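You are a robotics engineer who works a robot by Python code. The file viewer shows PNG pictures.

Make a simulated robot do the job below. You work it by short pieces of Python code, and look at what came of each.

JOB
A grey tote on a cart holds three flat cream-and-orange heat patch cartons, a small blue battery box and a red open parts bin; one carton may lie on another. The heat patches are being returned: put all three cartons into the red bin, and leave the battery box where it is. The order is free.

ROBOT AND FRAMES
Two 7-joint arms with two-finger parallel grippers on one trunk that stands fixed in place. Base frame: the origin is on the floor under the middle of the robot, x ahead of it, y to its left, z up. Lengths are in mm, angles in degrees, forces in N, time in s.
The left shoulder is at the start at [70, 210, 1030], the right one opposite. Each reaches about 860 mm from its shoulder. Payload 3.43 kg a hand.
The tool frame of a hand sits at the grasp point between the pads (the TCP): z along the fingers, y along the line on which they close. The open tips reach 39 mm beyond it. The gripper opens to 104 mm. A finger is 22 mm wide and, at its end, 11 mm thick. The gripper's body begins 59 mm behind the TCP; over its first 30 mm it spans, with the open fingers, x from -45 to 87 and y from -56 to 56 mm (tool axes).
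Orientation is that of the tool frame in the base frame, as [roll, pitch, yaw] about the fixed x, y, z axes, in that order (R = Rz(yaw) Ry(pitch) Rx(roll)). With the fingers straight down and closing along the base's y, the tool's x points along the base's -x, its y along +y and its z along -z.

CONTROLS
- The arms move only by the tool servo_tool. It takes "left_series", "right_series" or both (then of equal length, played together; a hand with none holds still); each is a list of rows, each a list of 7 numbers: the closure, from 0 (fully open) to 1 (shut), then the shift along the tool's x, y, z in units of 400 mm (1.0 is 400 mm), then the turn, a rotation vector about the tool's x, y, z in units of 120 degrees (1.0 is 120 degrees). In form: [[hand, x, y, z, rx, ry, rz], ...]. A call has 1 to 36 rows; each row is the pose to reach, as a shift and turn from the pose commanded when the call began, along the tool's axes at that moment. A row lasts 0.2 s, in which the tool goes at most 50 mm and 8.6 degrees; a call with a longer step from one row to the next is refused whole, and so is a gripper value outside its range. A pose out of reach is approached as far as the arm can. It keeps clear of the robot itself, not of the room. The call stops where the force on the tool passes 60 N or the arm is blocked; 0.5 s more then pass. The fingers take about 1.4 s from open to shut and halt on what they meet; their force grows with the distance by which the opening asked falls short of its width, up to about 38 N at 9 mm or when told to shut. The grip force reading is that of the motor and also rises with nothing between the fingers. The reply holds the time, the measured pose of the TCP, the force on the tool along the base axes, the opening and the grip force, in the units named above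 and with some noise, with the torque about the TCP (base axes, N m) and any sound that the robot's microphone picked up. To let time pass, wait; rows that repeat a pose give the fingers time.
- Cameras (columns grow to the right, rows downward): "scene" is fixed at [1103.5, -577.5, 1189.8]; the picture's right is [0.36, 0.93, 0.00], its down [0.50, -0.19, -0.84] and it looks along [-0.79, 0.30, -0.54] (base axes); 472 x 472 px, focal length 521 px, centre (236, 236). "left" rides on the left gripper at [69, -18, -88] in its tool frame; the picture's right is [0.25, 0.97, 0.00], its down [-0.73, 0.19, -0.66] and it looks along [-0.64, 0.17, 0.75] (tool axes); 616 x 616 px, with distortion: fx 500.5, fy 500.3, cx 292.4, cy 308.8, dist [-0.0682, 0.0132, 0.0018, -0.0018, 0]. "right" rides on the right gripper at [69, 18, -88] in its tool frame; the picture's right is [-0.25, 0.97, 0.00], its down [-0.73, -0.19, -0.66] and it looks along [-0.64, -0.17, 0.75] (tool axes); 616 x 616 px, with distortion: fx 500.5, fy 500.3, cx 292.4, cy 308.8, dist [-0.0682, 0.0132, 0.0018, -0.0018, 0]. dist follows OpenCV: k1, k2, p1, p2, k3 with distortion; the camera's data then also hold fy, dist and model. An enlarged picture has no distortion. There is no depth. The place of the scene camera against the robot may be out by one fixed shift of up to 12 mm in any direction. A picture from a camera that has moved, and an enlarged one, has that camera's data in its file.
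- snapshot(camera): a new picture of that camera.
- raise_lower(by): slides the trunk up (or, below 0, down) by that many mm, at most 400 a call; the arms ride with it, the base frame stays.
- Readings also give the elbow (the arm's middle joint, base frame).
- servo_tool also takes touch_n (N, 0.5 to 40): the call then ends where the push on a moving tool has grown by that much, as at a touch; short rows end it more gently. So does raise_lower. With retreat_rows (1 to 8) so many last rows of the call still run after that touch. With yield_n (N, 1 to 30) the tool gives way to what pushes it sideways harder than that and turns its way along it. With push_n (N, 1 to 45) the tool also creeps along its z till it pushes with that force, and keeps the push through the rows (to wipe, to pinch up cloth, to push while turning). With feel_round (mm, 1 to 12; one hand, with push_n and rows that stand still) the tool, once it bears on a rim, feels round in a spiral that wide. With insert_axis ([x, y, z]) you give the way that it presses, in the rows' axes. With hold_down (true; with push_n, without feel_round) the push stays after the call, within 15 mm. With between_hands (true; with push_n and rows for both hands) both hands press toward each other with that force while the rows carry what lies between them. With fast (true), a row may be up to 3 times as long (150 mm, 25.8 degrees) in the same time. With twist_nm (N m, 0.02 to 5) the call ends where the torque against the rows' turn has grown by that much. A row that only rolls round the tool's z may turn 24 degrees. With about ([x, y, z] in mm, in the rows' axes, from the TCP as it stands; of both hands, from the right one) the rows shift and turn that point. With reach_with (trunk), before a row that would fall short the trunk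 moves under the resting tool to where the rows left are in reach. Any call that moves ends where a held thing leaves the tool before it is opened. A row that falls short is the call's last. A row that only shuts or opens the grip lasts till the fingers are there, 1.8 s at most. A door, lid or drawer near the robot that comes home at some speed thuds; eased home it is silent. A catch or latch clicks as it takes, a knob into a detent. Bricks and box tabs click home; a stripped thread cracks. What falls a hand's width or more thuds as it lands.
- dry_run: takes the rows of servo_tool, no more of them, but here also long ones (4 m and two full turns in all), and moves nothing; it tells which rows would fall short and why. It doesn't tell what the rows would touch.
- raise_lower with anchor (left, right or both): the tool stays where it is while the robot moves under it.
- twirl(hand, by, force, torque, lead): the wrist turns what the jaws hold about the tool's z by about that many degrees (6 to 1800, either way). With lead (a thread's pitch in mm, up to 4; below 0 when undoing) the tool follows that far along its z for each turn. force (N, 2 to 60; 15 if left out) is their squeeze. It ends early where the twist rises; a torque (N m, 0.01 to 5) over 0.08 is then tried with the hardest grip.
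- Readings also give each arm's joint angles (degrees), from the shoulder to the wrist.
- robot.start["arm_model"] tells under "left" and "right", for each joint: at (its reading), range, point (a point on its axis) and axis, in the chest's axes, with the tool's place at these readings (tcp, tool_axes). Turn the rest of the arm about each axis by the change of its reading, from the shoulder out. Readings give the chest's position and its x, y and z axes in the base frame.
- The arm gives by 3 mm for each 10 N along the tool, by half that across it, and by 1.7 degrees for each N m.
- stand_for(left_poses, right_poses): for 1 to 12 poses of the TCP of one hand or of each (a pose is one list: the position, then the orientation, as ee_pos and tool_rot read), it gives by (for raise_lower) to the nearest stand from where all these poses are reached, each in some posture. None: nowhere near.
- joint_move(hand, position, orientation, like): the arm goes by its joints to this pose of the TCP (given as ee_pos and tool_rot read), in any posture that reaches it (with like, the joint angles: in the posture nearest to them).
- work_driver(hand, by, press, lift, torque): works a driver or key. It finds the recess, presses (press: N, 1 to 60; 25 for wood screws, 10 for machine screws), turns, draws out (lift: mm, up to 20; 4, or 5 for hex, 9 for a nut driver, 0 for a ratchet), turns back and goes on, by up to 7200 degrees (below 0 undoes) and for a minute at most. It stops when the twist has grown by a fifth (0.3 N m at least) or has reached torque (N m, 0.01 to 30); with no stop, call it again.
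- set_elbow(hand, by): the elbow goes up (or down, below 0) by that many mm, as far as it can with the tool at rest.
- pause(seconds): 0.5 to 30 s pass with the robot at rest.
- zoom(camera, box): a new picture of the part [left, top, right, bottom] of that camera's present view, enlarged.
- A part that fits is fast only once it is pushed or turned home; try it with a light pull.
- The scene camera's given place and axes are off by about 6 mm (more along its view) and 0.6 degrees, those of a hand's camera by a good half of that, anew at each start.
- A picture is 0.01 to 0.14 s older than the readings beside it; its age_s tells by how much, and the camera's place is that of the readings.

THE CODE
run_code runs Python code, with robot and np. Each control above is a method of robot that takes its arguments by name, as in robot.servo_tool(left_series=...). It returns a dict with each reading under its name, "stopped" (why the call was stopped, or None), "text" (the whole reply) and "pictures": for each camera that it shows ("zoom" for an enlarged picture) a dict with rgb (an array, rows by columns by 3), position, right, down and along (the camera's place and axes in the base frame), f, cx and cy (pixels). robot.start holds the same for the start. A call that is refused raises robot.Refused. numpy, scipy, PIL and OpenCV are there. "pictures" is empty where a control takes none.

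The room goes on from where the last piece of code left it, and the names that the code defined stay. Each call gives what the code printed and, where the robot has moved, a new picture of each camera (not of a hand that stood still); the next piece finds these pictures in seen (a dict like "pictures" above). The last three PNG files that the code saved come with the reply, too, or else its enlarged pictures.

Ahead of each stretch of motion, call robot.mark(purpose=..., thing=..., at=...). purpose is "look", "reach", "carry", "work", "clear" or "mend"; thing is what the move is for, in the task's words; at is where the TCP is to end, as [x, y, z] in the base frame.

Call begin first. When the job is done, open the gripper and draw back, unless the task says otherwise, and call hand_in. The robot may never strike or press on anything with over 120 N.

Request:
begin()

```text
The code runs in /workdir/runs/start0.
time_s: 0.0
left_ee_pos: [306.1, -42.8, 985.8]
left_tool_rot: [179.9, -0.1, -179.9]
left_force: [0.2, 0.6, -0.1]
left_ft_torque: [-0.01, 0.02, 0.03]
left_width: 103.7
left_gripper_force: 0.1
left_joint angles: [130.3, 2.9, -80.7, 118.9, -76.8, 39.7, -145.8]
left_elbow: [338.8, 199.2, 1260.5]
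right_ee_pos: [337.7, -489.3, 937.1]
right_tool_rot: [180.0, -0.2, -180.0]
right_force: [0.4, -0.4, -0.4]
right_ft_torque: [-0.03, 0.03, 0.0]
right_width: 103.9
right_gripper_force: 0.0
right_joint angles: [-0.1, 121.7, 4.8, 112.3, -81.0, 30.7, 116.2]
right_elbow: [101.5, -510.5, 1220.6]
trunk travel left (down, up): [-525.0, 415.0]
chest position: [3.3, -1.8, 1030.6]
chest axes: [[1.0, 0.0004, -0.0026], [-0.0004, 1.0, 0.0022], [0.0026, -0.0022, 1.0]]
at 0 s; pictures: scene, right, left
```

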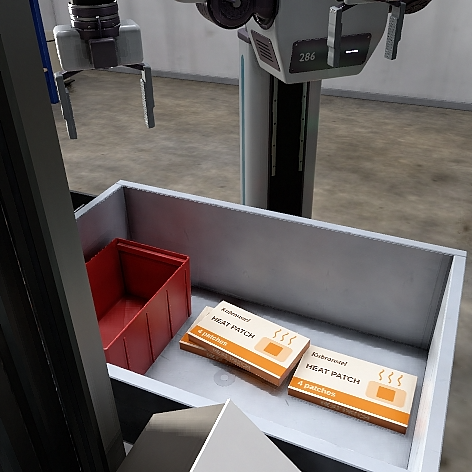

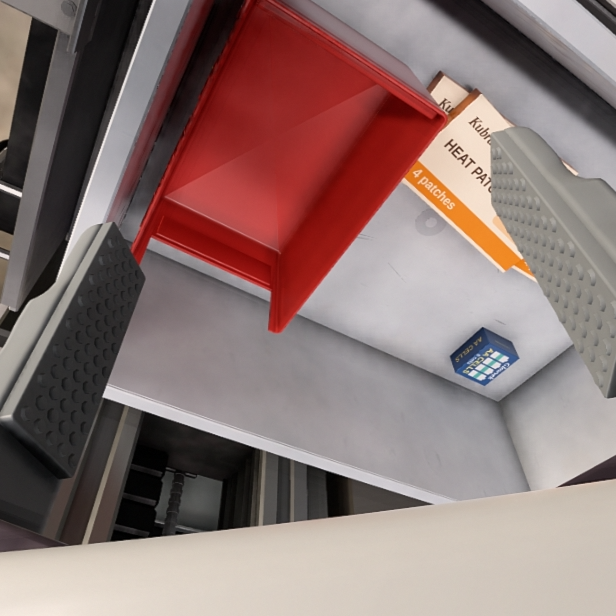

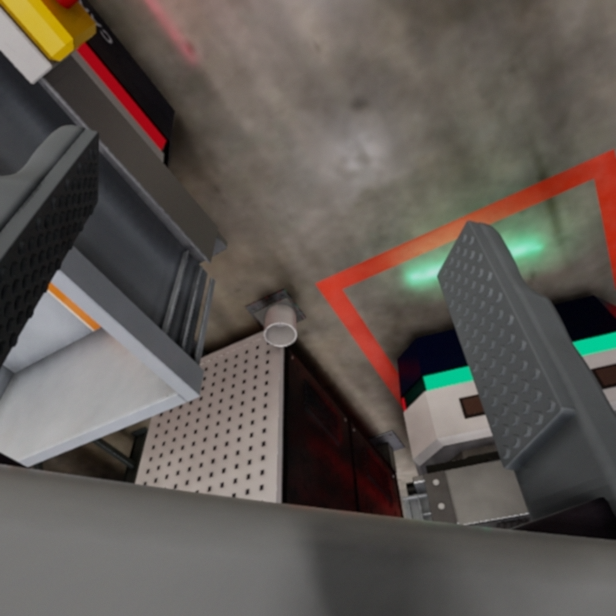

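```python
import numpy as np, cv2, json
from PIL import Image
for k,v in robot.start.items():
    if k not in('pictures','text'): print(k, v)
for k,p in robot.start['pictures'].items():
    print(k,{a:(b if a!='rgb' else b.shape) for a,b in p.items()})
z1=robot.zoom(camera='scene',box=[60,160,300,400])
z2=robot.zoom(camera='scene',box=[160,270,320,430])
z3=robot.zoom(camera='scene',box=[270,310,430,470])
for z in (z1,z2,z3):
    print({a:(b if a!='rgb' else b.shape) for a,b in z['pictures']['zoom'].items()})
```

```text
stopped None
time_s 0.0
left_ee_pos [306.1, -42.8, 985.8]
left_tool_rot [179.9, -0.1, -179.9]
left_force [0.2, 0.6, -0.1]
left_ft_torque [-0.01, 0.02, 0.03]
left_width 103.7
left_gripper_force 0.1
left_joint angles [130.3, 2.9, -80.7, 118.9, -76.8, 39.7, -145.8]
left_elbow [338.8, 199.2, 1260.5]
right_ee_pos [337.7, -489.3, 937.1]
right_tool_rot [180.0, -0.2, -180.0]
right_force [0.4, -0.4, -0.4]
right_ft_torque [-0.03, 0.03, 0.0]
right_width 103.9
right_gripper_force 0.0
right_joint angles [-0.1, 121.7, 4.8, 112.3, -81.0, 30.7, 116.2]
right_elbow [101.5, -510.5, 1220.6]
trunk travel left (down, up) [-525.0, 415.0]
chest position [3.3, -1.8, 1030.6]
chest axes [[1.0, 0.0004, -0.0026], [-0.0004, 1.0, 0.0022], [0.0026, -0.0022, 1.0]]
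arm_model {'left': {'at': [130.26, 2.94, -80.73, 118.86, -76.81, 39.75, -145.82], 'range': [[-66.0, 170.0], [-23.0, 147.0], [-147.0, 147.0], [2.0, 144.0], [-84.0, 84.0], [-115.0, 115.0], [-172.0, 172.0]], 'point': [[67.3, 141.1, 0.1], [67.3, 211.8, 0.0], [148.3, 217.4, 68.9], [335.3, 200.6, 234.6], [259.8, -10.6, 215.2], [300.1, -37.9, 157.2], [300.3, -38.1, 102.2]], 'axis': [[0.0, -1.0, 0.0022], [-0.6482, 0.0017, 0.7614], [-0.7604, -0.0527, -0.6473], [0.6461, -0.1625, -0.7458], [-0.6342, 0.4294, -0.643], [0.5609, 0.8279, -0.0005], [-0.0036, 0.003, 1.0]], 'slides': [False, False, False, False, False, False, False], 'tcp': [300.8, -38.5, -42.3], 'tool_axes': [[-1.0, -0.0011, -0.0036], [-0.0011, 1.0, -0.003], [0.0036, -0.003, -1.0]]}, 'right': {'at': [-0.06, 121.69, 4.84, 112.27, -80.99, 30.75, 116.18], 'range': [[-66.0, 170.0], [-23.0, 147.0], [-147.0, 147.0], [2.0, 144.0], [-84.0, 84.0], [-115.0, 115.0], [-172.0, 172.0]], 'point': [[67.3, -136.6, 0.7], [67.3, -207.3, 0.9], [67.2, -297.8, 57.0], [97.2, -507.7, 190.3], [314.4, -449.9, 176.5], [331.8, -484.9, 111.6], [332.0, -485.1, 56.6]], 'axis': [[0.0, -1.0, 0.0022], [-1.0, 0.0, -0.0015], [-0.0008, -0.8497, 0.5272], [-0.0857, 0.5253, 0.8466], [0.3769, -0.7695, 0.5157], [0.8975, 0.441, 0.0021], [0.0042, -0.0037, -1.0]], 'slides': [False, False, False, False, False, False, False], 'tcp': [332.6, -485.7, -87.9], 'tool_axes': [[-1.0, 0.0001, -0.0042], [0.0001, 1.0, -0.0037], [0.0042, -0.0037, -1.0]]}}
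scene {'position': array([1103.5, -577.5, 1189.8]), 'right': array([0.3562, 0.9344, 0.    ]), 'down': array([ 0.5034, -0.1919, -0.8425]), 'along': array([-0.7872,  0.3001, -0.5388]), 'f': 520.6, 'cx': 236.0, 'cy': 236.0, 'age_s': 0.024, 'rgb': (472, 472, 3)}
right {'position': array([ 269.4, -472.4, 1025.3]), 'right': array([ 0.2539,  0.9672, -0.    ]), 'down': array([ 0.7292, -0.1914,  0.6569]), 'along': array([ 0.6354, -0.1668, -0.7539]), 'f': 500.5, 'cx': 292.4, 'cy': 308.8, 'fy': 500.3, 'dist': array([-0.0682,  0.0132,  0.0018, -0.0018,  0.    ]), 'model': 'radial', 'age_s': 0.028, 'rgb': (616, 616, 3)}
left {'position': array([ 238.5,  -61.6, 1073.8]), 'right': array([-0.2542,  0.9671,  0.0023]), 'down': array([0.7293, 0.1901, 0.6572]), 'along': array([ 0.6352,  0.1687, -0.7537]), 'f': 500.5, 'cx': 292.4, 'cy': 308.8, 'fy': 500.3, 'dist': array([-0.0682,  0.0132,  0.0018, -0.0018,  0.    ]), 'model': 'radial', 'age_s': 0.048, 'rgb': (616, 616, 3)}
{'position': array([1103.5, -577.5, 1189.8]), 'right': array([0.3562, 0.9344, 0.    ]), 'down': array([ 0.5034, -0.1919, -0.8425]), 'along': array([-0.7872,  0.3001, -0.5388]), 'f': 1023.8, 'cx': 346.1, 'cy': 149.5, 'age_s': 0.024, 'rgb': (472, 472, 3)}
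{'position': array([1103.5, -577.5, 1189.8]), 'right': array([0.3562, 0.9344, 0.    ]), 'down': array([ 0.5034, -0.1919, -0.8425]), 'along': array([-0.7872,  0.3001, -0.5388]), 'f': 1535.7, 'cx': 224.2, 'cy': -100.3, 'age_s': 0.024, 'rgb': (472, 472, 3)}
{'position': array([1103.5, -577.5, 1189.8]), 'right': array([0.3562, 0.9344, 0.    ]), 'down': array([ 0.5034, -0.1919, -0.8425]), 'along': array([-0.7872,  0.3001, -0.5388]), 'f': 1535.7, 'cx': -100.3, 'cy': -218.3, 'age_s': 0.024, 'rgb': (472, 472, 3)}
at 0 s; pictures: 002_zoom.png, 003_zoom.png, 004_zoom.png
```

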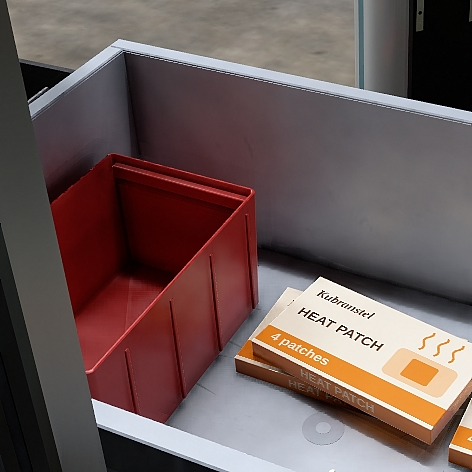

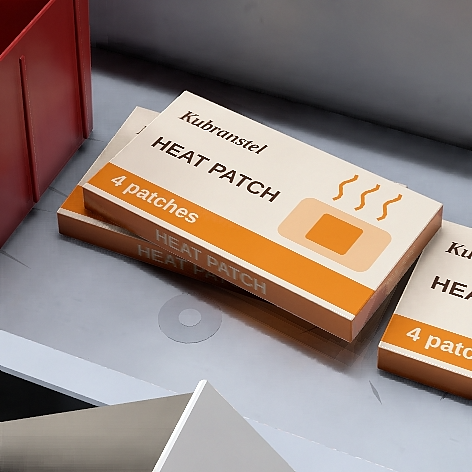

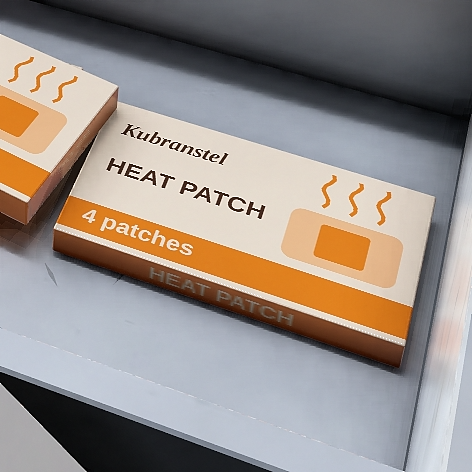

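```python
S0=robot.start['pictures']
def save_up(name,rgb,box=None,s=2):
    im=Image.fromarray(rgb)
    if box: im=im.crop(box)
    im=im.resize((im.width*s,im.height*s),Image.BICUBIC); im.save(name)
zr1=robot.zoom(camera='right',box=[380,50,600,300])
zr2=robot.zoom(camera='right',box=[110,0,460,350])
zl1=robot.zoom(camera='left',box=[0,220,260,480])
for z in (zr1,zr2,zl1):
    print({a:(b if a!='rgb' else b.shape) for a,b in z['pictures']['zoom'].items()})
```

```text
{'position': array([ 269.4, -472.4, 1025.3]), 'right': array([ 0.2539,  0.9672, -0.    ]), 'down': array([ 0.7292, -0.1914,  0.6569]), 'along': array([ 0.6354, -0.1668, -0.7539]), 'f': 1171.2, 'cx': -173.0, 'cy': 636.7, 'age_s': 0.028, 'rgb': (616, 616, 3)}
{'position': array([ 269.4, -472.4, 1025.3]), 'right': array([ 0.2539,  0.9672, -0.    ]), 'down': array([ 0.7292, -0.1914,  0.6569]), 'along': array([ 0.6354, -0.1668, -0.7539]), 'f': 850.0, 'cx': 319.9, 'cy': 545.2, 'age_s': 0.028, 'rgb': (616, 616, 3)}
{'position': array([ 238.5,  -61.6, 1073.8]), 'right': array([-0.2542,  0.9671,  0.0023]), 'down': array([0.7293, 0.1901, 0.6572]), 'along': array([ 0.6352,  0.1687, -0.7537]), 'f': 1152.6, 'cx': 690.5, 'cy': 211.1, 'age_s': 0.048, 'rgb': (616, 616, 3)}
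at 0 s; pictures: 005_zoom.png, 006_zoom.png, 007_zoom.png
```

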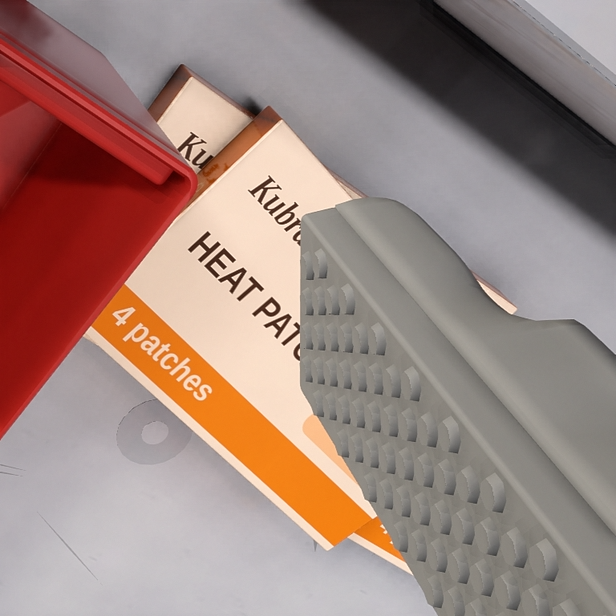

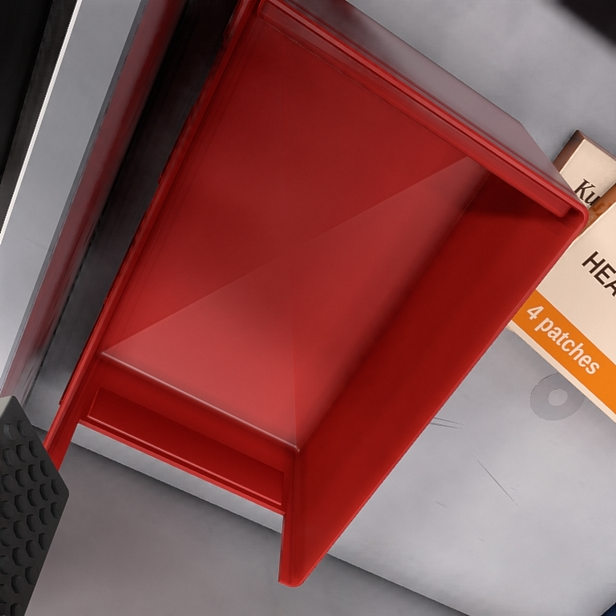

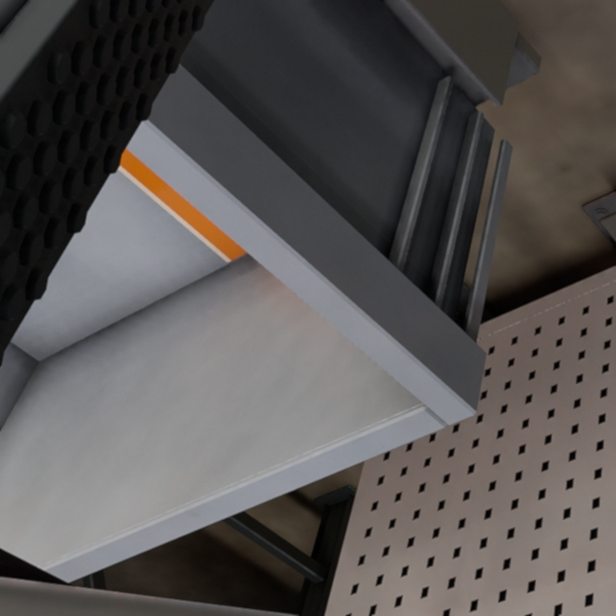

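```python
def ray(p,u,v):
    if 'dist' in p and p.get('dist') is not None:
        K=np.array([[p['f'],0,p['cx']],[0,p.get('fy',p['f']),p['cy']],[0,0,1]])
        x,y=cv2.undistortPoints(np.array([[[u,v]]],float),K,np.array(p['dist'],float))[0,0]
    else:
        x,y=(u-p['cx'])/p['f'],(v-p['cy'])/p['f']
    d=x*np.array(p['right'])+y*np.array(p['down'])+np.array(p['along'])
    return np.array(p['position'],float),d/np.linalg.norm(d)
def tri(*obs):
    A=np.zeros((3,3));b=np.zeros(3);rs=[ray(*o) for o in obs]
    for o,d in rs:
        M=np.eye(3)-np.outer(d,d);A+=M;b+=M@o
    X=np.linalg.solve(A,b)
    return X.round(1),[round(float(np.linalg.norm(np.cross(X-o,d))),1) for o,d in rs]
def onz(p,u,v,z):
    o,d=ray(p,u,v);return (o+d*(z-o[2])/d[2]).round(1)
def proj(p,X):
    X=np.array(X,float)-np.array(p['position'])
    x,y,z=X@np.array(p['right']),X@np.array(p['down']),X@np.array(p['along'])
    x/=z;y/=z
    if 'dist' in p and p.get('dist') is not None:
        k1,k2,p1,p2,k3=p['dist'];r2=x*x+y*y
        f=1+k1*r2+k2*r2*r2
        x,y=x*f+2*p1*x*y+p2*(r2+2*x*x),y*f+p1*(r2+2*y*y)+2*p2*x*y
    return np.array([p['f']*x+p['cx'],p.get('fy',p['f'])*y+p['cy']])
Z=lambda z:z['pictures']['zoom']
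s1,s2,s3,r1,r2,l1=map(Z,(z1,z2,z3,zr1,zr2,zl1))
sc=S0['scene'];rc=S0['right'];lc=S0['left']
print('top BL',tri((s2,185,91),(r1,281,119)))
print('top FR',tri((s2,352,320),(r1,330,548)))
print('low BL',tri((s2,137,106),(r1,192,76)))
print('washer',tri((s2,190,318),(r1,154,432)))
print('bin near +y corner',tri((s1,254,190),(r2,589,212)))
print('tote near +y outer',tri((sc,467,251),(l1,476,413)))
print('tote near +y inner',tri((sc,454,256),(l1,424,405)))
```

```text
top BL (array([ 436.2, -351. ,  603.5]), [3.1, 3.1])
top FR (array([ 631.8, -332. ,  603.6]), [2.2, 2.2])
low BL (array([ 419.9, -376.3,  586.8]), [3.2, 3.2])
washer (array([ 573.3, -397.7,  570.4]), [3.1, 3.1])
bin near +y corner (array([ 410.9, -399.4,  693.6]), [2.6, 2.6])
tote near +y outer (array([638.3, -46.9, 762.8]), [5.1, 5.1])
tote near +y inner (array([639.5, -69.6, 761. ]), [4.1, 4.1])
at 0 s; pictures: none, as the robot has not moved
```

```python
for zz in (740,760):
  print('rim z',zz)
  for n,uv in dict(far_left_out=(121,180),far_left_in=(125,187),far_right_out=(467,251),far_right_in=(454,256),right_in2=(411,470),right_out2=(439,470),near_in1=(108,364),near_in2=(200,398),near_in3=(385,470),left_out=(75,211)).items():
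    print('  ',n,onz(sc,*uv,zz))
  for n,uv in dict(corner_out=(476,413),corner_in=(424,405),a=(146,122),b=(66,581),b_in=(46,569)).items():
    print('  L',n,onz(l1,*uv,zz))
  for n,uv in dict(near_in1=(105,386),near_in2=(455,502),near_out=(105,399),left_in=(180,40),left_in2=(110,220),leftout=(160,0),leftout2=(70,238)).items():
    print('  R',n,onz(rc,*uv,zz))
print('top carton',[onz(s2,*uv,603.5) for uv in [(185,91),(83,185),(352,320),(443,204)]])
print('low carton',[onz(s2,*uv,587) for uv in [(137,106),(58,210),(407,186)]])
print('single carton',[onz(s3,*uv,587) for uv in [(118,101),(54,226),(405,345),(436,196)]])
print('floor corner R',onz(rc,500,402,570),' L',onz(l1,39,361,570))
print('battery',[onz(rc,*uv,600) for uv in [(486,345),(519,358),(485,387),(457,372)]])
print('bin rim', [onz(r2,*uv,693) for uv in [(589,212),(296,587),(280,580),(258,0),(45,450)]])
print('bin rim scene', [onz(s1,*uv,693) for uv in [(254,190),(111,154),(88,372),(50,203)]])
print('bin floor', [onz(r2,*uv,573) for uv in [(490,172),(299,450),(103,353),(260,38)]])
```

```text
rim z 740
   far_left_out [ 180.1 -462.8  740. ]
   far_left_in [ 212.2 -461.1  740. ]
   far_right_out [612.5 -11.  740. ]
   far_right_in [616.3 -38.8 740. ]
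   right_in2 [ 887.2 -318.7  740. ]
   right_out2 [ 896.6 -294.   740. ]
   near_in1 [ 650.6 -563.5  740. ]
   near_in2 [ 735.6 -478.8  740. ]
   near_in3 [ 878.5 -341.6  740. ]
   left_out [ 271.7 -559.1  740. ]
  L corner_out [661.8 -50.1 740. ]
  L corner_in [662.  -73.5 740. ]
  L a [ 528.1 -187.1  740. ]
  L b [ 856.3 -242.2  740. ]
  L b_in [ 846.7 -251.3  740. ]
  R near_in1 [ 555.2 -718.3  740. ]
  R near_in2 [ 847.5 -427.4  740. ]
  R near_out [ 571.5 -727.3  740. ]
  R left_in [ 314.2 -544.8  740. ]
  R left_in2 [ 403.9 -632.2  740. ]
  R leftout [ 294.  -547.3  740. ]
  R leftout2 [ 409.4 -665.6  740. ]
rim z 760
   far_left_out [ 221.2 -467.9  760. ]
   far_left_in [ 251.8 -466.3  760. ]
   far_right_out [634.3 -36.2 760. ]
   far_right_in [637.9 -62.8 760. ]
   right_in2 [ 896.8 -330.2  760. ]
   right_out2 [ 905.8 -306.6  760. ]
   near_in1 [ 670.8 -564.1  760. ]
   near_in2 [ 751.9 -483.2  760. ]
   near_in3 [ 888.5 -352.   760. ]
   left_out [ 308.7 -560.   760. ]
  L corner_out [636.4 -50.8 760. ]
  L corner_in [636.6 -72.8 760. ]
  L a [ 510.7 -179.6  760. ]
  L b [ 819.3 -231.3  760. ]
  L b_in [ 810.3 -239.9  760. ]
  R near_in1 [ 535.1 -701.   760. ]
  R near_in2 [ 807.  -430.6  760. ]
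  R near_out [ 550.4 -709.4  760. ]
  R left_in [ 311.1 -539.7  760. ]
  R left_in2 [ 394.4 -621.   760. ]
  R leftout [ 292.3 -542.   760. ]
  R leftout2 [ 399.6 -652.1  760. ]
top carton [array([ 435.4, -347.7,  603.5]), array([ 491. , -427. ,  603.5]), array([ 631.2, -329.6,  603.5]), array([ 574.6, -249.2,  603.5])]
low carton [array([ 419.5, -372.9,  587. ]), array([ 487.9, -441.3,  587. ]), array([ 539.6, -252.2,  587. ])]
single carton [array([ 570. , -245.7,  587. ]), array([ 636.9, -316.8,  587. ]), array([ 758.4, -195.6,  587. ]), array([ 688.8, -125.3,  587. ])]
floor corner R [ 905.4 -324.5  570. ]  L [ 896.  -327.4  570. ]
battery [array([ 744.1, -353.1,  600. ]), array([ 778.9, -312.1,  600. ]), array([ 825.2, -354.5,  600. ]), array([ 784.9, -389.9,  600. ])]
bin rim [array([ 410.7, -401.9,  693. ]), array([ 575.2, -566.1,  693. ]), array([ 568., -573.,  693.]), array([ 311.6, -504.8,  693. ]), array([ 458.8, -656.4,  693. ])]
bin rim scene [array([ 409.4, -396.5,  693. ]), array([ 309.7, -499.9,  693. ]), array([ 575.3, -561.8,  693. ]), array([ 367.1, -560.6,  693. ])]
bin floor [array([ 428.2, -424.3,  573. ]), array([ 568.7, -564.9,  573. ]), array([ 472.7, -658. ,  573. ]), array([ 341.4, -520.1,  573. ])]
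at 0 s; pictures: none, as the robot has not moved
```

```python
g1=Z(robot.zoom(camera='scene',box=[30,0,190,160]))
g2=Z(robot.zoom(camera='scene',box=[310,0,420,110]))
g3=Z(robot.zoom(camera='right',box=[0,200,300,500]))
```

```text
at 0 s; pictures: 008_zoom.png, 009_zoom.png, 010_zoom.png
```

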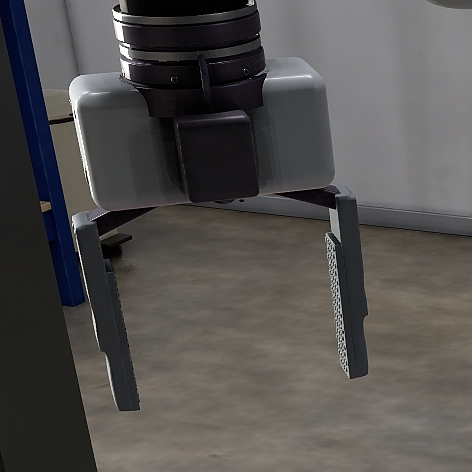

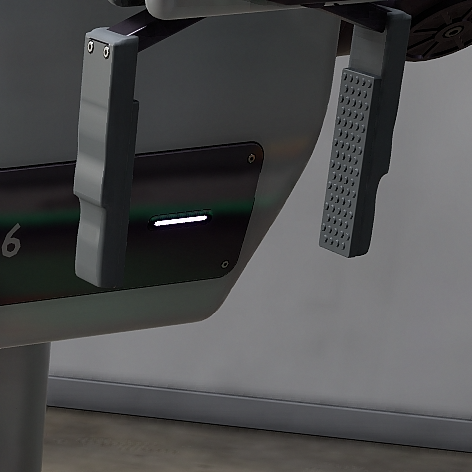

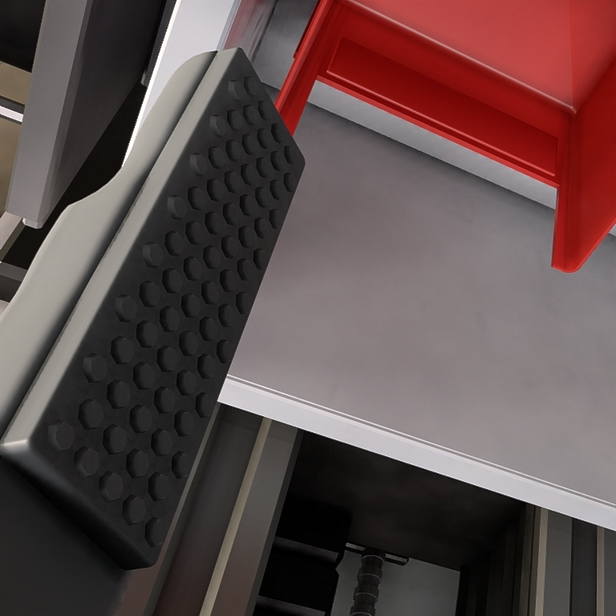

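```python
def onx(p,u,v,x):
    o,d=ray(p,u,v);return (o+d*(x-o[0])/d[0]).round(1)
T=np.array(robot.start['right_ee_pos'])
for n,uv in dict(Ltip_out=(120,410),Ltip_in=(140,409),Lstep=(105,352),Ltop_out=(80,222),Ltop_in=(96,222),Rtip_in=(349,378),Rtip_out=(367,375),Rstep=(367,312),Rtop_out=(355,197),Rtop_in=(336,197),Rpadtop_in=(333,238)).items():
    print(n,(onx(g1,*uv,348.7)-T).round(1))
for n,uv in dict(bl=(97,210),br=(335,180),tl=(76,100),tr=(326,80)).items():
    print(n,(onx(g1,*uv,337.7+25)-T).round(1))
from scipy.spatial.transform import Rotation as Rot
def RM(rpy): return Rot.from_euler('xyz',rpy,degrees=True).as_matrix()
R0=RM(robot.start['right_tool_rot'])
for y in (-52,52):
    for x in (-11,11):
        print(x,y,proj(rc,T+R0@np.array([x,y,39])).round(1),proj(g3,T+R0@np.array([x,y,39])).round(1),proj(r1,T+R0@np.array([x,y,39])).round(1))
print(R0.T@(rc['position']-T), R0.T@rc['right'],R0.T@rc['down'],R0.T@rc['along'])
im=rc['rgb'].copy()
im=cv2.resize(im,None,fx=2,fy=2,interpolation=cv2.INTER_CUBIC)
for y in (-52,52):
    pts=[proj(rc,T+R0@np.array([x,y,z]))*2+0.5 for x,z in [(-11,39),(11,39),(11,-25),(-11,-25)]]
    cv2.polylines(im,[np.int32(pts)],True,(0,255,0),1)
Image.fromarray(im).save('ov.png')
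```

```text
Ltip_out [ 11.  -58.5 -37.2]
Ltip_in [ 11. -49. -38.]
Lstep [ 11.  -60.5  -7.1]
Ltop_out [ 11.  -61.1  55.2]
Ltop_in [ 11.  -54.1  54.5]
Rtip_in [ 11.   56.5 -36.2]
Rtip_out [ 11.   66.  -35.9]
Rstep [11.  68.9 -2.8]
Rtop_out [11.  67.9 54.6]
Rtop_in [11.  58.6 55.5]
Rpadtop_in [11.  55.2 36. ]
bl [ 25.  -53.3  63.5]
br [25.  56.1 67. ]
tl [ 25.  -54.  110.9]
tr [ 25.   56.3 111.7]
-11 -52 [145.4 268.9] [305.1 143.1] [-518.6  542.6]
11 -52 [112.6 210.2] [237.4  24. ] [-597.9  403.1]
-11 52 [481.9 194.7] [985.5  -8.6] [278.  364.9]
11 52 [480.  120.9] [ 984. -161.] [276.3 186.5]
[ 68.60745935  16.9        -87.96105116] [-2.53898453e-01  9.67200000e-01 -8.86276394e-04] [-0.72690255 -0.1914     -0.65944138] [-0.63802773 -0.1668      0.75167745]
at 0 s; pictures: ov.png
```

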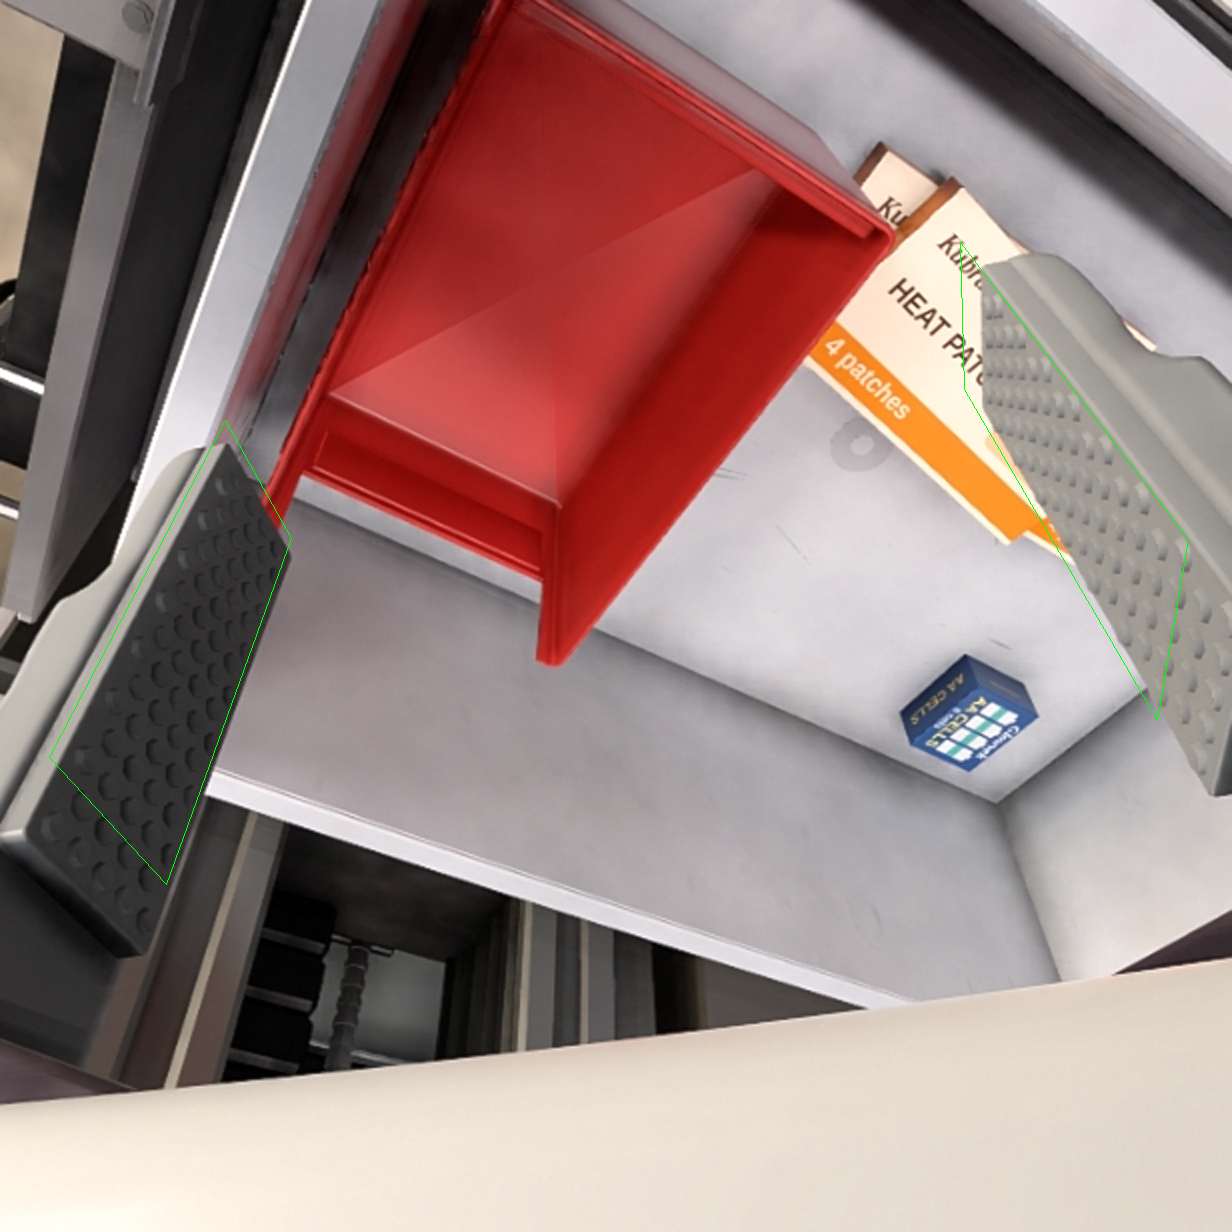

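```python
def Rdown(xdeg):
    # fingers down, tool x pointing at azimuth xdeg
    c,s=np.cos(np.radians(xdeg)),np.sin(np.radians(xdeg))
    x=np.array([c,s,0]);z=np.array([0,0,-1.]);y=np.cross(z,x)
    return np.column_stack([x,y,z])
def rpy(R): return Rot.from_matrix(R).as_euler('xyz',degrees=True).round(2).tolist()
def row(P0,R0,P,R,g):
    d=R0.T@(np.array(P,float)-P0)/400
    rv=Rot.from_matrix(R0.T@R).as_rotvec(degrees=True)/120
    return [float(g)]+d.tolist()+rv.tolist()
poses=[[533,-338,630]+rpy(Rdown(215)),[514,-347,612]+rpy(Rdown(225)),[663,-221,612]+rpy(Rdown(225)),[450,-541,612]+rpy(Rdown(315)),[450,-541,770]+rpy(Rdown(315))]
print(robot.stand_for(right_poses=poses)['text'])
P0=T.copy()
for p in poses:
    R=RM(p[3:])
    r=robot.dry_run(right_series=[row(P0,R0,[p[0],p[1],780],R,0),row(P0,R0,p[:3],R,0)])
    print(p,r['text'])
```

```text
by: -100.0
[533, -338, 630, -180.0, 0.0, -145.0] right hand would fall short: row 2 (row 2: joint 1, 2 at its end (1 is at the shoulder); short by 72.0 mm and 0.0 degrees; another posture of the arm reaches the last pose; with reach_with the robot looks for a place from which the rows are in reach)
[514, -347, 612, -180.0, 0.0, -135.0] right hand would fall short: row 2 (row 2: joint 1, 2 at its end (1 is at the shoulder); short by 70.0 mm and 0.0 degrees; another posture of the arm reaches the last pose; with reach_with the robot looks for a place from which the rows are in reach)
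[663, -221, 612, -180.0, 0.0, -135.0] right hand would fall short: row 1, 2 (row 1: joint 1, 2 at its end (1 is at the shoulder); short by 122.0 mm and 12.0 degrees; another posture of the arm reaches the last pose; with reach_with the robot looks for a place from which the rows are in reach)
[450, -541, 612, 180.0, 0.0, -45.0] right hand would fall short: row 2 (row 2: joint 1 at its end (1 is at the shoulder); short by 34.0 mm and 0.0 degrees; another posture of the arm reaches the last pose; with reach_with the robot looks for a place from which the rows are in reach)
[450, -541, 770, 180.0, 0.0, -45.0] every row is in reach
at 0 s; pictures: scene
```

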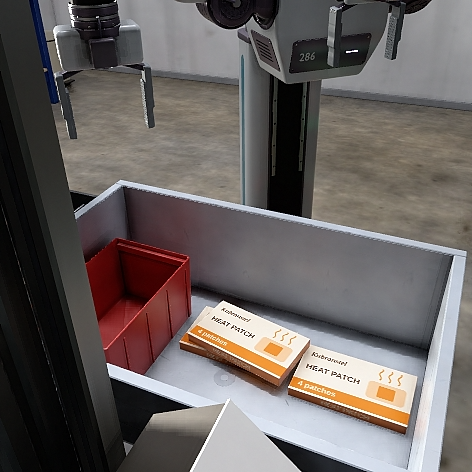

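```python
from scipy.optimize import least_squares
AM=robot.start['arm_model']['right']
q0=np.array(AM['at']);RNG=np.array(AM['range']);PT=np.array(AM['point']);AX=np.array(AM['axis']);AX/=np.linalg.norm(AX,axis=1)[:,None]
CH0=np.array(robot.start['chest position']);CA=np.array(robot.start['chest axes']).T
def fk(q,dz=0,full=False):
    R=np.eye(3);t=np.zeros(3);pts=[]
    for i in range(7):
        pts.append(R@PT[i]+t)
        Ri=Rot.from_rotvec(AX[i]*np.radians(q[i]-q0[i])).as_matrix()
        t=R@(PT[i]-Ri@PT[i])+t;R=R@Ri
    P=R@np.array(AM['tcp'])+t;Rt=R@np.array(AM['tool_axes']).T
    ch=CH0+[0,0,dz]
    if full: return CA@P+ch,CA@Rt,np.array([CA@p+ch for p in pts])
    return CA@P+ch,CA@Rt
print(fk(q0,full=True))
def ik(P,R,qs,dz,w=1e-3):
    def f(q):
        p,r=fk(q,dz)
        return np.r_[p-P,Rot.from_matrix(r@R.T).as_rotvec(degrees=True)*5,w*(q-qs)]
    s=least_squares(f,np.clip(qs,RNG[:,0]+2.01,RNG[:,1]-2.01),bounds=(RNG[:,0]+2,RNG[:,1]-2),max_nfev=60)
    return s.x,np.linalg.norm(s.fun[:6])
tg=[([533,-338,630],215),([514,-347,612],225),([663,-221,612],225),([663,-221,760],225),([450,-541,612],315),([450,-541,770],315)]
for dz in (-100,-150,-200,-250):
    print('dz',dz)
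    for P,a in tg:
        q,e=ik(np.array(P,float),Rdown(a),q0,dz,w=0.01)
        print('  ',P,a,q.round(0),round(e,1),fk(q,dz,True)[2][3].round(0))
```

```text
(array([ 335.86574, -487.17358,  940.7667 ]), array([[-1.00001096e+00, -3.09620000e-04,  1.60148000e-03],
       [-2.90760000e-04,  1.00000818e+00, -1.49832000e-03],
       [-1.59978000e-03, -1.50026000e-03, -1.00001906e+00]]), array([[  70.65646, -138.37462, 1030.8245 ],
       [  70.68526, -209.07506, 1030.86896],
       [  70.76732, -299.69852, 1086.77012],
       [ 101.19786, -509.87978, 1219.53034],
       [ 318.33886, -451.96254, 1205.29278],
       [ 335.58412, -486.8128 , 1140.27054],
       [ 335.6412 , -486.89172, 1085.26958]]))
dz -100
   [533, -338, 630] 215 [-64. 145.  30.  92. -45.  20. 108.] 0.3 [ 352. -400. 1039.]
   [514, -347, 612] 225 [-64. 144.  25.  95. -40.  17. 100.] 0.0 [ 348. -405. 1038.]
   [663, -221, 612] 225 [-64. 145.  39.  92. -40.  16. 103.] 124.6 [ 352. -397. 1042.]
   [663, -221, 760] 225 [-64. 145.  61.  83. -67.  20.  94.] 89.4 [ 352. -391. 1052.]
   [450, -541, 612] 315 [-55. 134.  -4.  86. -24.  27.  -9.] 0.0 [ 287. -468. 1047.]
   [450, -541, 770] 315 [-32. 140. -11.  88. -35.  42. -14.] 0.0 [ 239. -441. 1142.]
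dz -150
   [533, -338, 630] 215 [-57. 145.  30.  93. -49.  24. 108.] 0.0 [ 337. -400. 1020.]
   [514, -347, 612] 225 [-56. 144.  25.  98. -44.  21. 100.] 0.0 [ 332. -407. 1021.]
   [663, -221, 612] 225 [-64. 145.  46.  89. -48.  18. 101.] 106.4 [ 353. -395.  995.]
   [663, -221, 760] 225 [-64. 145.  70.  79. -77.  19.  90.] 90.0 [ 351. -389. 1006.]
   [450, -541, 612] 315 [-46. 134.  -6.  88. -29.  31. -11.] 0.0 [ 269. -465. 1030.]
   [450, -541, 770] 315 [-28. 145. -15.  87. -34.  49. -14.] 0.0 [ 231. -421. 1118.]
dz -200
   [533, -338, 630] 215 [-52. 145.  31.  93. -54.  29. 106.] 0.0 [ 322. -400.  997.]
   [514, -347, 612] 225 [-50. 144.  25.  98. -48.  26.  99.] 0.0 [ 314. -406. 1001.]
   [663, -221, 612] 225 [-64. 145.  53.  86. -58.  20.  97.] 94.6 [ 353. -393.  948.]
   [663, -221, 760] 225 [-63. 145.  75.  77. -82.  19.  88.] 97.1 [ 348. -389.  964.]
   [450, -541, 612] 315 [-39. 136.  -8.  89. -33.  35. -12.] 0.0 [ 253. -457. 1010.]
   [450, -541, 770] 315 [-26. 145. -10.  81. -48.  54. -23.] 0.0 [ 222. -417. 1078.]
dz -250
   [533, -338, 630] 215 [-47. 145.  34.  91. -61.  33. 103.] 0.0 [ 309. -399.  966.]
   [514, -347, 612] 225 [-44. 145.  25.  98. -52.  32.  97.] 0.0 [ 297. -402.  977.]
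   [663, -221, 612] 225 [-64. 145.  62.  82. -68.  20.  94.] 89.3 [ 352. -391.  902.]
   [663, -221, 760] 225 [-57. 145.  73.  77. -82.  23.  88.] 109.7 [ 334. -389.  941.]
   [450, -541, 612] 315 [-33. 140. -11.  89. -35.  41. -13.] 0.0 [ 241. -444.  988.]
   [450, -541, 770] 315 [-27. 145.  -1.  70. -69.  58. -40.] 0.0 [ 229. -413. 1026.]
at 0 s; pictures: none, as the robot has not moved
```

```python
def margin(q): return np.minimum(q-RNG[:,0],RNG[:,1]-q).min()
tg=[([533,-338,880],215),([533,-338,760],215),([533,-338,630],215),([514,-347,612],225),([663,-221,612],225),([663,-221,760],225),([450,-541,612],315),([450,-541,770],315)]
def ik2(P,R,qs,dz):
    mid=RNG.mean(1);hw=(RNG[:,1]-RNG[:,0])/2
    def f(q):
        p,r=fk(q,dz)
        return np.r_[p-P,Rot.from_matrix(r@R.T).as_rotvec(degrees=True)*5,0.3*((q-mid)/hw)**4]
    s=least_squares(f,np.clip(qs,RNG[:,0]+1.01,RNG[:,1]-1.01),bounds=(RNG[:,0]+1,RNG[:,1]-1),max_nfev=200)
    return s.x,np.linalg.norm(s.fun[:6])
for seed in ([100,30,-110,90,-45,25,100],[70,30,-60,90,-70,25,100],[60,40,60,90,45,25,-60]):
  for dz in (0,-100,-150):
    print('dz',dz,seed)
    for P,a in tg:
        q,e=ik2(np.array(P,float),Rdown(a),np.array(seed,float),dz)
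        print('  ',P,a,q.round(0),round(e,1),'m',round(margin(q)),fk(q,dz,True)[2][3].round(0))
```

```text
dz 0 [100, 30, -110, 90, -45, 25, 100]
   [533, -338, 880] 215 [ 127.   39. -134.   89.  -73.   28.   98.] 0.0 m 11 [ 313. -416. 1190.]
   [533, -338, 760] 215 [ 109.   43. -124.   89.  -69.   14.   99.] 0.0 m 15 [ 337. -435. 1103.]
   [533, -338, 630] 215 [  86.   43. -113.   78.  -64.    2.   92.] 0.0 m 20 [ 350. -429. 1000.]
   [514, -347, 612] 225 [  83.   46. -111.   81.  -64.   -1.   81.] 0.0 m 20 [ 336. -443.  987.]
   [663, -221, 612] 225 [  80.    2. -146.   20.  -51.   45.   86.] 1.3 m 1 [ 416. -202.  943.]
   [663, -221, 760] 225 [  99.    8. -133.   39.  -69.   37.   79.] 0.0 m 14 [ 424. -239. 1066.]
   [450, -541, 612] 315 [  78.   64. -105.   67.  -63.    5.  -40.] 0.0 m 21 [ 247. -515.  984.]
   [450, -541, 770] 315 [ 117.   66. -130.   79.  -77.   13.  -34.] 0.0 m 7 [ 226. -525. 1087.]
dz -100 [100, 30, -110, 90, -45, 25, 100]
   [533, -338, 880] 215 [ 140.   31. -143.   82.  -76.   43.   91.] 0.0 m 4 [ 293. -376. 1154.]
   [533, -338, 760] 215 [ 125.   40. -132.   90.  -72.   26.   99.] 0.0 m 12 [ 318. -421. 1076.]
   [533, -338, 630] 215 [ 104.   44. -122.   87.  -68.   11.   98.] 0.0 m 16 [ 341. -436.  980.]
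   [514, -347, 612] 225 [ 101.   47. -121.   91.  -68.    7.   88.] 0.0 m 16 [ 329. -452.  967.]
   [663, -221, 612] 225 [  93.    7. -131.   34.  -67.   35.   78.] 0.0 m 16 [ 426. -232.  928.]
   [663, -221, 760] 225 [ 111.    6. -144.   42.  -69.   52.   81.] 0.0 m 3 [ 412. -227. 1033.]
   [450, -541, 612] 315 [ 102.   67. -121.   77.  -72.    9.  -35.] 0.0 m 12 [ 232. -526.  950.]
   [450, -541, 770] 315 [ 137.   60. -145.   78.  -82.   23.  -36.] 0.0 m 2 [ 220. -508. 1054.]
dz -150 [100, 30, -110, 90, -45, 25, 100]
   [533, -338, 880] 215 [ 143.   26. -146.   73.  -82.   51.   83.] 0.0 m 1 [ 290. -349. 1125.]
   [533, -338, 760] 215 [ 131.   37. -136.   88.  -74.   33.   97.] 0.0 m 10 [ 307. -407. 1060.]
   [533, -338, 630] 215 [ 112.   43. -126.   90.  -70.   16.   99.] 0.0 m 14 [ 333. -433.  968.]
   [514, -347, 612] 225 [ 110.   47. -125.   94.  -70.   12.   90.] 0.0 m 14 [ 322. -451.  955.]
   [663, -221, 612] 225 [  99.    8. -133.   39.  -69.   38.   79.] 0.0 m 14 [ 424. -239.  918.]
   [663, -221, 760] 225 [ 113.    3. -146.   35.  -77.   57.   72.] 5.4 m 1 [ 407. -211.  997.]
   [450, -541, 612] 315 [ 115.   67. -129.   79.  -76.   12.  -34.] 0.0 m 8 [ 226. -526.  931.]
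   [450, -541, 770] 315 [ 141.   58. -146.   78.  -83.   26.  -36.] 24.3 m 1 [ 219. -500. 1024.]
dz 0 [70, 30, -60, 90, -70, 25, 100]
   [533, -338, 880] 215 [ 127.   39. -134.   89.  -73.   28.   98.] 0.0 m 11 [ 313. -416. 1190.]
   [533, -338, 760] 215 [ 109.   43. -124.   89.  -69.   14.   99.] 0.0 m 15 [ 337. -435. 1103.]
   [533, -338, 630] 215 [  86.   43. -113.   78.  -64.    2.   92.] 0.0 m 20 [ 350. -429. 1000.]
   [514, -347, 612] 225 [  83.   46. -111.   81.  -64.   -1.   81.] 0.0 m 20 [ 336. -443.  987.]
   [663, -221, 612] 225 [  80.    2. -146.   20.  -51.   45.   86.] 1.3 m 1 [ 416. -202.  943.]
   [663, -221, 760] 225 [  99.    8. -133.   39.  -69.   37.   79.] 0.0 m 14 [ 424. -239. 1066.]
   [450, -541, 612] 315 [  78.   64. -105.   67.  -63.    5.  -40.] 0.0 m 21 [ 247. -515.  984.]
   [450, -541, 770] 315 [ 117.   66. -130.   79.  -77.   13.  -34.] 0.0 m 7 [ 226. -525. 1087.]
dz -100 [70, 30, -60, 90, -70, 25, 100]
   [533, -338, 880] 215 [ 140.   31. -143.   82.  -76.   43.   91.] 0.0 m 4 [ 293. -376. 1154.]
   [533, -338, 760] 215 [ 125.   40. -132.   90.  -72.   26.   99.] 0.0 m 12 [ 318. -421. 1076.]
   [533, -338, 630] 215 [ 104.   44. -122.   87.  -68.   11.   98.] 0.0 m 16 [ 341. -436.  980.]
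   [514, -347, 612] 225 [ 101.   47. -121.   91.  -68.    7.   88.] 0.0 m 16 [ 329. -452.  967.]
   [663, -221, 612] 225 [  93.    7. -131.   34.  -67.   35.   78.] 0.0 m 16 [ 426. -232.  928.]
   [663, -221, 760] 225 [ 111.    6. -144.   42.  -69.   52.   81.] 0.0 m 3 [ 412. -227. 1033.]
   [450, -541, 612] 315 [ 102.   67. -121.   77.  -72.    9.  -35.] 0.0 m 12 [ 232. -526.  950.]
   [450, -541, 770] 315 [ 137.   60. -145.   78.  -82.   23.  -36.] 0.0 m 2 [ 220. -508. 1054.]
dz -150 [70, 30, -60, 90, -70, 25, 100]
   [533, -338, 880] 215 [ 143.   26. -146.   73.  -82.   51.   83.] 0.0 m 1 [ 290. -349. 1125.]
   [533, -338, 760] 215 [ 131.   37. -136.   88.  -74.   33.   97.] 0.0 m 10 [ 307. -407. 1060.]
   [533, -338, 630] 215 [ 112.   43. -126.   90.  -70.   16.   99.] 0.0 m 14 [ 333. -433.  968.]
   [514, -347, 612] 225 [ 110.   47. -125.   94.  -70.   12.   90.] 0.0 m 14 [ 322. -451.  955.]
   [663, -221, 612] 225 [  99.    8. -133.   39.  -69.   38.   79.] 0.0 m 14 [ 424. -239.  918.]
   [663, -221, 760] 225 [ 113.    3. -146.   35.  -77.   57.   72.] 5.4 m 1 [ 407. -211.  997.]
   [450, -541, 612] 315 [ 115.   67. -129.   79.  -76.   12.  -34.] 0.0 m 8 [ 226. -526.  931.]
   [450, -541, 770] 315 [ 141.   58. -146.   78.  -83.   26.  -36.] 24.3 m 1 [ 219. -500. 1024.]
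dz 0 [60, 40, 60, 90, 45, 25, -60]
   [533, -338, 880] 215 [127.  -9. 131.  92.  54.  35. 153.] 0.0 m 14 [ 365. -179. 1230.]
   [533, -338, 760] 215 [112.  -9. 130.  92.  53.  21. 153.] 0.0 m 14 [ 406. -176. 1146.]
   [533, -338, 630] 215 [ 95.  -7. 131.  82.  50.  10. 159.] 0.0 m 13 [ 426. -188. 1040.]
   [514, -347, 612] 225 [ 91.  -8. 127.  83.  53.   5. 148.] 0.0 m 15 [ 426. -184. 1018.]
   [663, -221, 612] 225 [ 86.  -4. 146.  39.  43.  37. 171.] 10.3 m 1 [ 424. -198.  982.]
   [663, -221, 760] 225 [105.  -7. 146.  52.  50.  43. 171.] 3.1 m 1 [ 420. -183. 1097.]
   [450, -541, 612] 315 [ 85.  18. 119.  68.  63.   5.  47.] 0.0 m 21 [ 397. -344.  985.]
   [450, -541, 770] 315 [110.  16. 117.  84.  59.  23.  34.] 0.0 m 25 [ 389. -333. 1133.]
dz -100 [60, 40, 60, 90, 45, 25, -60]
   [533, -338, 880] 215 [139.  -5. 134.  86.  56.  51. 158.] 0.0 m 13 [ 321. -197. 1184.]
   [533, -338, 760] 215 [125.  -9. 130.  93.  54.  33. 153.] 0.0 m 14 [ 373. -177. 1117.]
   [533, -338, 630] 215 [108.  -9. 130.  90.  52.  18. 154.] 0.0 m 14 [ 414. -178. 1022.]
   [514, -347, 612] 225 [105.  -9. 127.  93.  55.  13. 142.] 0.0 m 14 [ 418. -175. 1005.]
   [663, -221, 612] 225 [ 99.  -6. 146.  49.  48.  41. 171.] 2.5 m 1 [ 425. -187.  962.]
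   [663, -221, 760] 225 [116.  -8. 146.  57.  54.  48. 171.] 12.8 m 1 [ 399. -179. 1065.]
   [450, -541, 612] 315 [101.  17. 118.  80.  60.  16.  37.] 0.0 m 24 [ 399. -337.  982.]
   [450, -541, 770] 315 [124.  15. 115.  85.  58.  36.  33.] 0.0 m 26 [ 356. -326. 1109.]
dz -150 [60, 40, 60, 90, 45, 25, -60]
   [533, -338, 880] 215 [144.  -2. 139.  81.  54.  60. 161.] 0.0 m 8 [ 297. -217. 1156.]
   [533, -338, 760] 215 [131.  -8. 131.  91.  55.  40. 154.] 0.0 m 15 [ 352. -182. 1097.]
   [533, -338, 630] 215 [115.  -9. 130.  93.  53.  23. 153.] 0.0 m 14 [ 401. -176. 1011.]
   [514, -347, 612] 225 [112. -10. 127.  96.  55.  18. 140.] 0.0 m 13 [ 406. -173.  996.]
   [663, -221, 612] 225 [105.  -7. 146.  52.  50.  43. 171.] 3.2 m 1 [ 419. -183.  949.]
   [663, -221, 760] 225 [122.  -8. 146.  59.  56.  50. 171.] 21.7 m 1 [ 385. -179. 1045.]
   [450, -541, 612] 315 [109.  16. 117.  83.  59.  22.  34.] 0.0 m 25 [ 390. -334.  977.]
   [450, -541, 770] 315 [131.  15. 115.  83.  58.  43.  34.] 0.0 m 26 [ 335. -325. 1090.]
at 0 s; pictures: none, as the robot has not moved
```

```python
for dz,Pg in ((-60,[525,-345,850]),(0,[525,-345,880])):
    qg,e=ik2(np.array(Pg,float),Rdown(215),np.array([100,30,-110,90,-45,25,100.]),dz)
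    print(dz,qg.round(1),e)
    for s in np.linspace(0,1,11):
        q=q0+(qg-q0)*s
        p,r,pts=fk(q,dz,True)
        print('  ',p.round(0),'tilt',np.degrees(np.arccos(-r[2,2])).round(0),'az',np.degrees(np.arctan2(r[1,0],r[0,0])).round(0),'elbow',pts[3].round(0),'wrist',pts[5].round(0))
o1=Z(robot.zoom(camera='right',box=[0,360,400,616]))
o2=Z(robot.zoom(camera='right',box=[0,0,260,380]))
Image.fromarray(cv2.resize(np.uint8(255*(sc['rgb']/255.)**0.55),None,fx=2,fy=2,interpolation=cv2.INTER_CUBIC)).save('sc.png')
Image.fromarray(np.uint8(255*(o1['rgb']/255.)**0.55)).save('o1.png')
Image.fromarray(np.uint8(255*(o2['rgb']/255.)**0.55)).save('o2.png')
```

```text
-60 [ 132.4   38.8 -136.2   89.4  -73.9   31.9   96.9] 0.00039072972515553364
code10:8: RuntimeWarning: invalid value encountered in arccos
  print('  ',p.round(0),'tilt',np.degrees(np.arccos(-r[2,2])).round(0),'az',np.degrees(np.arctan2(r[1,0],r[0,0])).round(0),'elbow',pts[3].round(0),'wrist',pts[5].round(0))
   [ 336. -487.  881.] tilt nan az -180.0 elbow [ 101. -510. 1160.] wrist [ 336. -487. 1080.]
   [ 318. -501.  844.] tilt 10.0 az 175.0 elbow [  69. -537. 1111.] wrist [ 308. -533. 1041.]
   [ 318. -492.  800.] tilt 19.0 az 172.0 elbow [  60. -555. 1056.] wrist [ 301. -555.  989.]
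   [ 334. -463.  761.] tilt 28.0 az 174.0 elbow [  74. -564. 1005.] wrist [ 316. -554.  937.]
   [ 361. -421.  733.] tilt 34.0 az 179.0 elbow [ 108. -563.  966.] wrist [ 349. -533.  898.]
   [ 392. -375.  719.] tilt 38.0 az -175.0 elbow [ 156. -554.  947.] wrist [ 392. -497.  878.]
   [ 422. -334.  719.] tilt 37.0 az -166.0 elbow [ 208. -537.  951.] wrist [ 436. -454.  878.]
   [ 450. -307.  730.] tilt 33.0 az -158.0 elbow [ 255. -514.  977.] wrist [ 474. -412.  898.]
   [ 477. -298.  752.] tilt 25.0 az -151.0 elbow [ 290. -485. 1024.] wrist [ 503. -377.  934.]
   [ 503. -311.  790.] tilt 13.0 az -146.0 elbow [ 306. -451. 1084.] wrist [ 521. -354.  984.]
   [ 525. -345.  850.] tilt nan az -145.0 elbow [ 300. -415. 1150.] wrist [ 525. -345. 1050.]
0 [ 128.3   40.7 -133.8   90.8  -73.    27.8   98.3] 0.0003358051880991401
   [ 336. -487.  941.] tilt nan az -180.0 elbow [ 101. -510. 1220.] wrist [ 336. -487. 1140.]
   [ 319. -502.  904.] tilt 9.0 az 175.0 elbow [  70. -536. 1172.] wrist [ 309. -532. 1101.]
   [ 318. -495.  860.] tilt 18.0 az 172.0 elbow [  60. -554. 1118.] wrist [ 301. -554. 1050.]
   [ 332. -468.  819.] tilt 26.0 az 174.0 elbow [  73. -564. 1068.] wrist [ 314. -554.  998.]
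   [ 358. -428.  789.] tilt 32.0 az 178.0 elbow [ 105. -564. 1028.] wrist [ 345. -534.  957.]
   [ 388. -383.  772.] tilt 36.0 az -176.0 elbow [ 150. -556. 1007.] wrist [ 385. -499.  934.]
   [ 418. -343.  768.] tilt 35.0 az -168.0 elbow [ 200. -540. 1007.] wrist [ 428. -457.  931.]
   [ 446. -314.  775.] tilt 31.0 az -160.0 elbow [ 248. -518. 1029.] wrist [ 466. -416.  946.]
   [ 473. -303.  793.] tilt 24.0 az -152.0 elbow [ 286. -491. 1070.] wrist [ 496. -380.  976.]
   [ 500. -314.  826.] tilt 13.0 az -147.0 elbow [ 306. -459. 1126.] wrist [ 516. -356. 1021.]
   [ 525. -345.  880.] tilt nan az -145.0 elbow [ 306. -424. 1190.] wrist [ 525. -345. 1080.]
at 0 s; pictures: sc.png, o1.png, o2.png
```

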